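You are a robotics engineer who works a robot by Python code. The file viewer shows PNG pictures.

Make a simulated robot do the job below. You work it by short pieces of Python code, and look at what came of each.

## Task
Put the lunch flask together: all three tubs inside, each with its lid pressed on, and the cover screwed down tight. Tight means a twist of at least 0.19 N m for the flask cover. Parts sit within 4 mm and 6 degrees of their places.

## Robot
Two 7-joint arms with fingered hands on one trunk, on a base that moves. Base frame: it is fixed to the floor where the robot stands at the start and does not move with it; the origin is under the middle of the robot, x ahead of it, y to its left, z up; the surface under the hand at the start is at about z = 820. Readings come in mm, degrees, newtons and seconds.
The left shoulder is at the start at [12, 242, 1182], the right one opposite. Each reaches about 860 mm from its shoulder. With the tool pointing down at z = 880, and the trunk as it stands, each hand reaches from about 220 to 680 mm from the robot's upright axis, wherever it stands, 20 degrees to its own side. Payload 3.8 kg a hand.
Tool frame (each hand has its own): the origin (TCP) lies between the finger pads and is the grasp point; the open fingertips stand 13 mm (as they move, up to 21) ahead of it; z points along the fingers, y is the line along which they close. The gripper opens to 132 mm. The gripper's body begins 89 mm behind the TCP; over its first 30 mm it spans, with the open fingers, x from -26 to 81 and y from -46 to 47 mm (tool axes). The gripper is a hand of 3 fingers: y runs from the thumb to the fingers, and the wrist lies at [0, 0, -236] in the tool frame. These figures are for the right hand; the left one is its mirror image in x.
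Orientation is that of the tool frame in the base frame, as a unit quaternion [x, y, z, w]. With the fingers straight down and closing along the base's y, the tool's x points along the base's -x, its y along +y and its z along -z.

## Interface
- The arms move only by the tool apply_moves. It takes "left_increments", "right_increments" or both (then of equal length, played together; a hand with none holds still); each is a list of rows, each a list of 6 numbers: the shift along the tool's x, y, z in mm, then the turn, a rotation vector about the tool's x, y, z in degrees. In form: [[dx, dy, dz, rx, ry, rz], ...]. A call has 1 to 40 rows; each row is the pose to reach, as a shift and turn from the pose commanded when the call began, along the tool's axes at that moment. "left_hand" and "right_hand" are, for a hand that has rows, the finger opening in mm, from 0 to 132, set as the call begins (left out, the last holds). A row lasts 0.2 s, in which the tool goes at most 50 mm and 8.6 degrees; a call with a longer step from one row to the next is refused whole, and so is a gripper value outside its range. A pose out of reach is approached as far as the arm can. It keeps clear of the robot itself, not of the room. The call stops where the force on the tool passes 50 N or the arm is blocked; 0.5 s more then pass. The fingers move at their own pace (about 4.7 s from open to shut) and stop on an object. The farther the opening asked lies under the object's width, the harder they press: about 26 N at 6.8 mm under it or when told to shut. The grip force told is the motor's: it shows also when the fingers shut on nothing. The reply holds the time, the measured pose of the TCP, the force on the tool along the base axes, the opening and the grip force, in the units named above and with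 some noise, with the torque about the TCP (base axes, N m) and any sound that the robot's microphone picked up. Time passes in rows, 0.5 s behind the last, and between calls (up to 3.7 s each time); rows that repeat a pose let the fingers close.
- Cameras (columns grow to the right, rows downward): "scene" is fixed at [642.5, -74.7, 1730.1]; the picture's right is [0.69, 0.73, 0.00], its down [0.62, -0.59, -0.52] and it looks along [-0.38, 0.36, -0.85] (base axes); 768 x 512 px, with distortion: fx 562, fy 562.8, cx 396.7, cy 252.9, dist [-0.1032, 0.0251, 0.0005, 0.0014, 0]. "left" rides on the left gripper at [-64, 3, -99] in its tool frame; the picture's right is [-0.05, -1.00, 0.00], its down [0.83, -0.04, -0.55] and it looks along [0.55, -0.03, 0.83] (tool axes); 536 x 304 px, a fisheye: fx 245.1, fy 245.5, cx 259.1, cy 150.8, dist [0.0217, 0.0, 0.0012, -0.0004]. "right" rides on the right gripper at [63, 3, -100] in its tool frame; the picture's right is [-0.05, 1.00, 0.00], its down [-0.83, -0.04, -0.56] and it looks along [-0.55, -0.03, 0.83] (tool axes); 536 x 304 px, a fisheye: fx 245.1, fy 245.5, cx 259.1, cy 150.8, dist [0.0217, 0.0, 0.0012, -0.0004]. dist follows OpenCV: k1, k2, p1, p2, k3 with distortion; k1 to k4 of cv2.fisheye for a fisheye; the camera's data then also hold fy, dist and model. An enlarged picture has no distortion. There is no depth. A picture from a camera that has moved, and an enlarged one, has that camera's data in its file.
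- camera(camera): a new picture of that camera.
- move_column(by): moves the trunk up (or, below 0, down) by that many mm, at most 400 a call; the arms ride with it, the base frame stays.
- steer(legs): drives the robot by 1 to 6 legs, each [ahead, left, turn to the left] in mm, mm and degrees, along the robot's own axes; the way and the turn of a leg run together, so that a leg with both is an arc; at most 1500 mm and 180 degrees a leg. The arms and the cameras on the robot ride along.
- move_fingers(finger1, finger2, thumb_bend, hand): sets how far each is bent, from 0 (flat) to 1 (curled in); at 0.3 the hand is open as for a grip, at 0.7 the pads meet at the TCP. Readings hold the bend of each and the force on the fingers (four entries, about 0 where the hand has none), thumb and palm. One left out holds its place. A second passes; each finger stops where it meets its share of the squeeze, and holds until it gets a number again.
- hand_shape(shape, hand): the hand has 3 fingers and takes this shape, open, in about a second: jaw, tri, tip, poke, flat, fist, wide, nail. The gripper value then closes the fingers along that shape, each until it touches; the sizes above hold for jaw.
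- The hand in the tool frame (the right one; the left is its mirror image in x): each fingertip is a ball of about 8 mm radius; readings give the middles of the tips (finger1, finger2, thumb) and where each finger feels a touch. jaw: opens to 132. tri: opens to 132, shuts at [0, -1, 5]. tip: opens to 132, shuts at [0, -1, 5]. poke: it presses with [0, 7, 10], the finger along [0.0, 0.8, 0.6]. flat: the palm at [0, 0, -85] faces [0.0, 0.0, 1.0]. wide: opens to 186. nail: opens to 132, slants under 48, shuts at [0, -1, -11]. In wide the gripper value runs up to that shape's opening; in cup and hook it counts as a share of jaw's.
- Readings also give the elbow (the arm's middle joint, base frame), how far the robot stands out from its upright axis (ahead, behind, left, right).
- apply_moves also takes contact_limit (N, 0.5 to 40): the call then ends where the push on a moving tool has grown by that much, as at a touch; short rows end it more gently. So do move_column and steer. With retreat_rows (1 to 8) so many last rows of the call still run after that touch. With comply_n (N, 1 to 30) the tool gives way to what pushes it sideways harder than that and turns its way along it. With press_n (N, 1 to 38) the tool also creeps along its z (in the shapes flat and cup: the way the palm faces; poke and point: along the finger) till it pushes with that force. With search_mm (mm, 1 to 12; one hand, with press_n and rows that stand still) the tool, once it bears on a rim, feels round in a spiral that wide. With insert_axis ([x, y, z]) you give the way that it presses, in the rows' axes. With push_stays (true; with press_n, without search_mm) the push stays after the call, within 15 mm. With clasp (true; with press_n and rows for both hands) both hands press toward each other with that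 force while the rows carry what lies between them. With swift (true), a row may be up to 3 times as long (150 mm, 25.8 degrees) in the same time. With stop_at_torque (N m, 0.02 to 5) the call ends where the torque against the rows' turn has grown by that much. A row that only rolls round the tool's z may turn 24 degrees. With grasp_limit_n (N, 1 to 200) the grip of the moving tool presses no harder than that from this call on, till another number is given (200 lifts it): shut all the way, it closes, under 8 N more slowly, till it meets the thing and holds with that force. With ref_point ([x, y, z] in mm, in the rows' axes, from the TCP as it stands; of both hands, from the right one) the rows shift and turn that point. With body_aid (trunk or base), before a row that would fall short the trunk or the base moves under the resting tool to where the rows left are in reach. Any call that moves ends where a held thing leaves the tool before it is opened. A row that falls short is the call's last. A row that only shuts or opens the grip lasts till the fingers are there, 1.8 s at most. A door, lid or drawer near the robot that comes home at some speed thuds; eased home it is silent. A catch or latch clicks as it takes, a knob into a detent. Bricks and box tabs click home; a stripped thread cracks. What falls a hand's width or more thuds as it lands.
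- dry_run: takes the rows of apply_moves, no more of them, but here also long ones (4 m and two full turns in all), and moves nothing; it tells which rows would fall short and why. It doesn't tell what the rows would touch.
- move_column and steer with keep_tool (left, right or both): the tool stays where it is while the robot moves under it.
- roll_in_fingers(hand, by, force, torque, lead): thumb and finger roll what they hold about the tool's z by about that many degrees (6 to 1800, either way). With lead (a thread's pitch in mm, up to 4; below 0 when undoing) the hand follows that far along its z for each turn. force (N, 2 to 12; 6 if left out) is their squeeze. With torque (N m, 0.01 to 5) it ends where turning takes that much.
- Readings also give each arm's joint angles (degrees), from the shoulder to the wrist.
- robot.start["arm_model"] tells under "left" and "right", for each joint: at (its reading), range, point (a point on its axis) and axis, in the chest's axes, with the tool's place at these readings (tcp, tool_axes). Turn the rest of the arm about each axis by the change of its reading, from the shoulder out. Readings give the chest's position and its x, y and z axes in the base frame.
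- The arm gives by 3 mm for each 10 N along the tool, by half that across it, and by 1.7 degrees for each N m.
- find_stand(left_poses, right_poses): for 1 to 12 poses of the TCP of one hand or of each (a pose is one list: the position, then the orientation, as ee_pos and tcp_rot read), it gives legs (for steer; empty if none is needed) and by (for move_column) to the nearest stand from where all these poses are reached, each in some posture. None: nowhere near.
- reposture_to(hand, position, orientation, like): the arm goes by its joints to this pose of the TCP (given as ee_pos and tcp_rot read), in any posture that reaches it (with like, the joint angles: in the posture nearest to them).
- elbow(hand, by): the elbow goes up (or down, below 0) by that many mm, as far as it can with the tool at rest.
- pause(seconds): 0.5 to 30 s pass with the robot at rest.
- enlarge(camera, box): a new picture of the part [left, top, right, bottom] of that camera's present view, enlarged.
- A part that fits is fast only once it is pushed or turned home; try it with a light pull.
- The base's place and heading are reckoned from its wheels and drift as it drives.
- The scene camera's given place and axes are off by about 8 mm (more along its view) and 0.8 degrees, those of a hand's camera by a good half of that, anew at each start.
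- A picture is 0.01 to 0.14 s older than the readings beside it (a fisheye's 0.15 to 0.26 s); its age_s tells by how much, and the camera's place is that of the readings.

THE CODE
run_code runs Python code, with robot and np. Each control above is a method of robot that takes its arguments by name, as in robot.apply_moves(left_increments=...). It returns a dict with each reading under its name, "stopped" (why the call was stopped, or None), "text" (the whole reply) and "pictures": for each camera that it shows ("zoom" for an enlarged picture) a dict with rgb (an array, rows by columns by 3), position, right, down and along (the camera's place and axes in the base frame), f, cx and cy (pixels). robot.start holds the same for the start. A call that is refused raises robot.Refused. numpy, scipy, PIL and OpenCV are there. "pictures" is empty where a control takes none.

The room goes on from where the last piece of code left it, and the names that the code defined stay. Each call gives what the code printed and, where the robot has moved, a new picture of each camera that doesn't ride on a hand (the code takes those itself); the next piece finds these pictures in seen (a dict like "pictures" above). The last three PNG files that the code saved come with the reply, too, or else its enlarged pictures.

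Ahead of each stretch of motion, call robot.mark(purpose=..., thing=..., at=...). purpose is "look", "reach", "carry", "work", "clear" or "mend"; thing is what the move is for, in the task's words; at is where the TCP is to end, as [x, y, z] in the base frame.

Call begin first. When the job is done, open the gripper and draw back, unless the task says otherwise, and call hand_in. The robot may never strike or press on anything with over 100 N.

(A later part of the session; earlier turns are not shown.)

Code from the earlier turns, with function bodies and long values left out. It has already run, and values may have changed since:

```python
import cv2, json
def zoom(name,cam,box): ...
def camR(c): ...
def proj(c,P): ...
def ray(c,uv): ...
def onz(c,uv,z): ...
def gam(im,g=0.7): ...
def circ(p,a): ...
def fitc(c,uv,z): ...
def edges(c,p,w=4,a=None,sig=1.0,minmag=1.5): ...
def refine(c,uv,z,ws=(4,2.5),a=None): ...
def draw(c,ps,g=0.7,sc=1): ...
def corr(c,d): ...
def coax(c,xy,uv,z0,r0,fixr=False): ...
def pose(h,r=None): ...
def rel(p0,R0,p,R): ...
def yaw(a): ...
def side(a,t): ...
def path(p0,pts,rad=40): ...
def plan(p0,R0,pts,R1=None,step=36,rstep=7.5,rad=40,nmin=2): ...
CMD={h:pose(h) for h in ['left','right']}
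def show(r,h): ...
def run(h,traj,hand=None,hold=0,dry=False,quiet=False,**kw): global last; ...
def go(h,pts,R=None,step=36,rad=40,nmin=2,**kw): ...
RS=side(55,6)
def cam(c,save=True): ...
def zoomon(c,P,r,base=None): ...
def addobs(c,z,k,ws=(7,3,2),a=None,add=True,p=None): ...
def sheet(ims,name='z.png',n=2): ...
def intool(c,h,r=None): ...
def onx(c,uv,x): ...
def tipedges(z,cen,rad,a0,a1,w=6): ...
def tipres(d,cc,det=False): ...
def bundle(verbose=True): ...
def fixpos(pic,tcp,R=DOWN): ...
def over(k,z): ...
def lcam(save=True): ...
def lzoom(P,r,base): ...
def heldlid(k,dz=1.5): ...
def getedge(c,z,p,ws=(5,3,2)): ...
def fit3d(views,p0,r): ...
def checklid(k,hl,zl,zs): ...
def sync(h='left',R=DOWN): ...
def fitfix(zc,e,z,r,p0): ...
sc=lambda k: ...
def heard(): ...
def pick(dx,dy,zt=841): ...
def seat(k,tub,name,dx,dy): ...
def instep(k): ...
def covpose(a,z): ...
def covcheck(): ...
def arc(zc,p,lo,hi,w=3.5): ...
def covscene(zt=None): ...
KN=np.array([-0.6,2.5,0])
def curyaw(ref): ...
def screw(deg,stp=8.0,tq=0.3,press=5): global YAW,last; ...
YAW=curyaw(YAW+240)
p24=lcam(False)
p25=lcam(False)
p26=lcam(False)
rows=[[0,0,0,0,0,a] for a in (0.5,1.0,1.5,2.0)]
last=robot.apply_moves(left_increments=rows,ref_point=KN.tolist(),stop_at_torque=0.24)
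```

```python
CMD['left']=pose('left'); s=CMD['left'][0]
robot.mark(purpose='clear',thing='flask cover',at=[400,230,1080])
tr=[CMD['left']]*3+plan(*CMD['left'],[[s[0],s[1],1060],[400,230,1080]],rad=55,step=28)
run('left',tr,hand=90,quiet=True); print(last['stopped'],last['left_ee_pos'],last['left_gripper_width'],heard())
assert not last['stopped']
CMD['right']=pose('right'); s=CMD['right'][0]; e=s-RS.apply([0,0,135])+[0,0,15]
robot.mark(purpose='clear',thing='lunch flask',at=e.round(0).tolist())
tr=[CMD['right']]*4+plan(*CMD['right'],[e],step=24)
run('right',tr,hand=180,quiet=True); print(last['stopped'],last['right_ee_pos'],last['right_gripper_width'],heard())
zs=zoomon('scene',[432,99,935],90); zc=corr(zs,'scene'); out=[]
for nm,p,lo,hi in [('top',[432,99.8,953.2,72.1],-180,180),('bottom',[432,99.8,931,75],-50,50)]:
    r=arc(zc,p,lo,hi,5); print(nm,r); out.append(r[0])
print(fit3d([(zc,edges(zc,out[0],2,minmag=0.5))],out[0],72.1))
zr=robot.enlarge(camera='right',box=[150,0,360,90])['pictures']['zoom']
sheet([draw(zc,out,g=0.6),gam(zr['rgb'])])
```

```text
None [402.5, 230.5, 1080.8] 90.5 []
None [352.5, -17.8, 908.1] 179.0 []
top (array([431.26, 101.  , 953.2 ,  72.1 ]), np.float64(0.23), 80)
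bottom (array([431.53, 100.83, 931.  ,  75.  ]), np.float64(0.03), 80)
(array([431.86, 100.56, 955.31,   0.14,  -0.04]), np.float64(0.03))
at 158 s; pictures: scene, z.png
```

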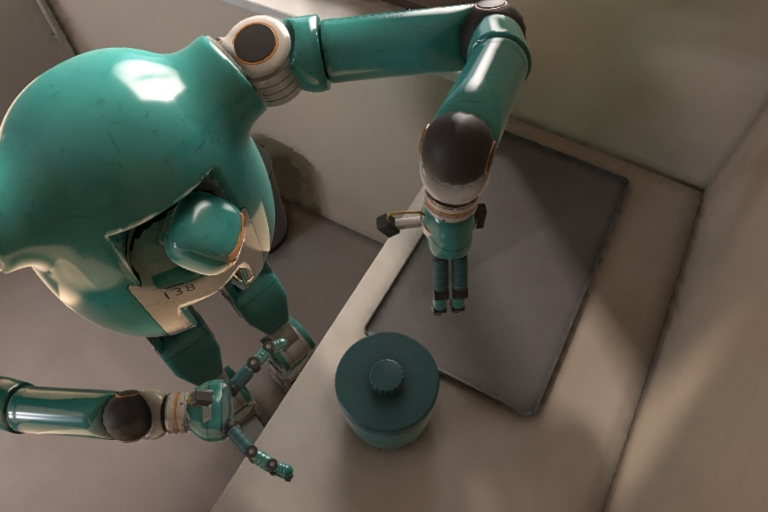

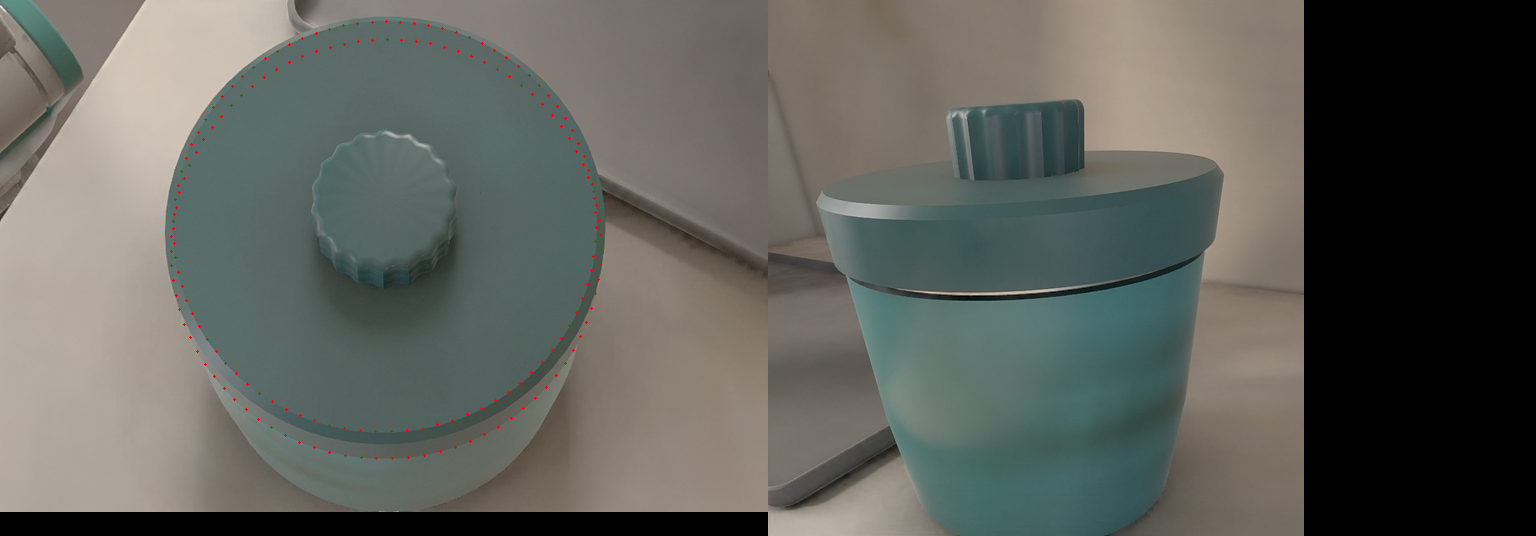

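Request:
hand_in()

```text
Handed in.
```

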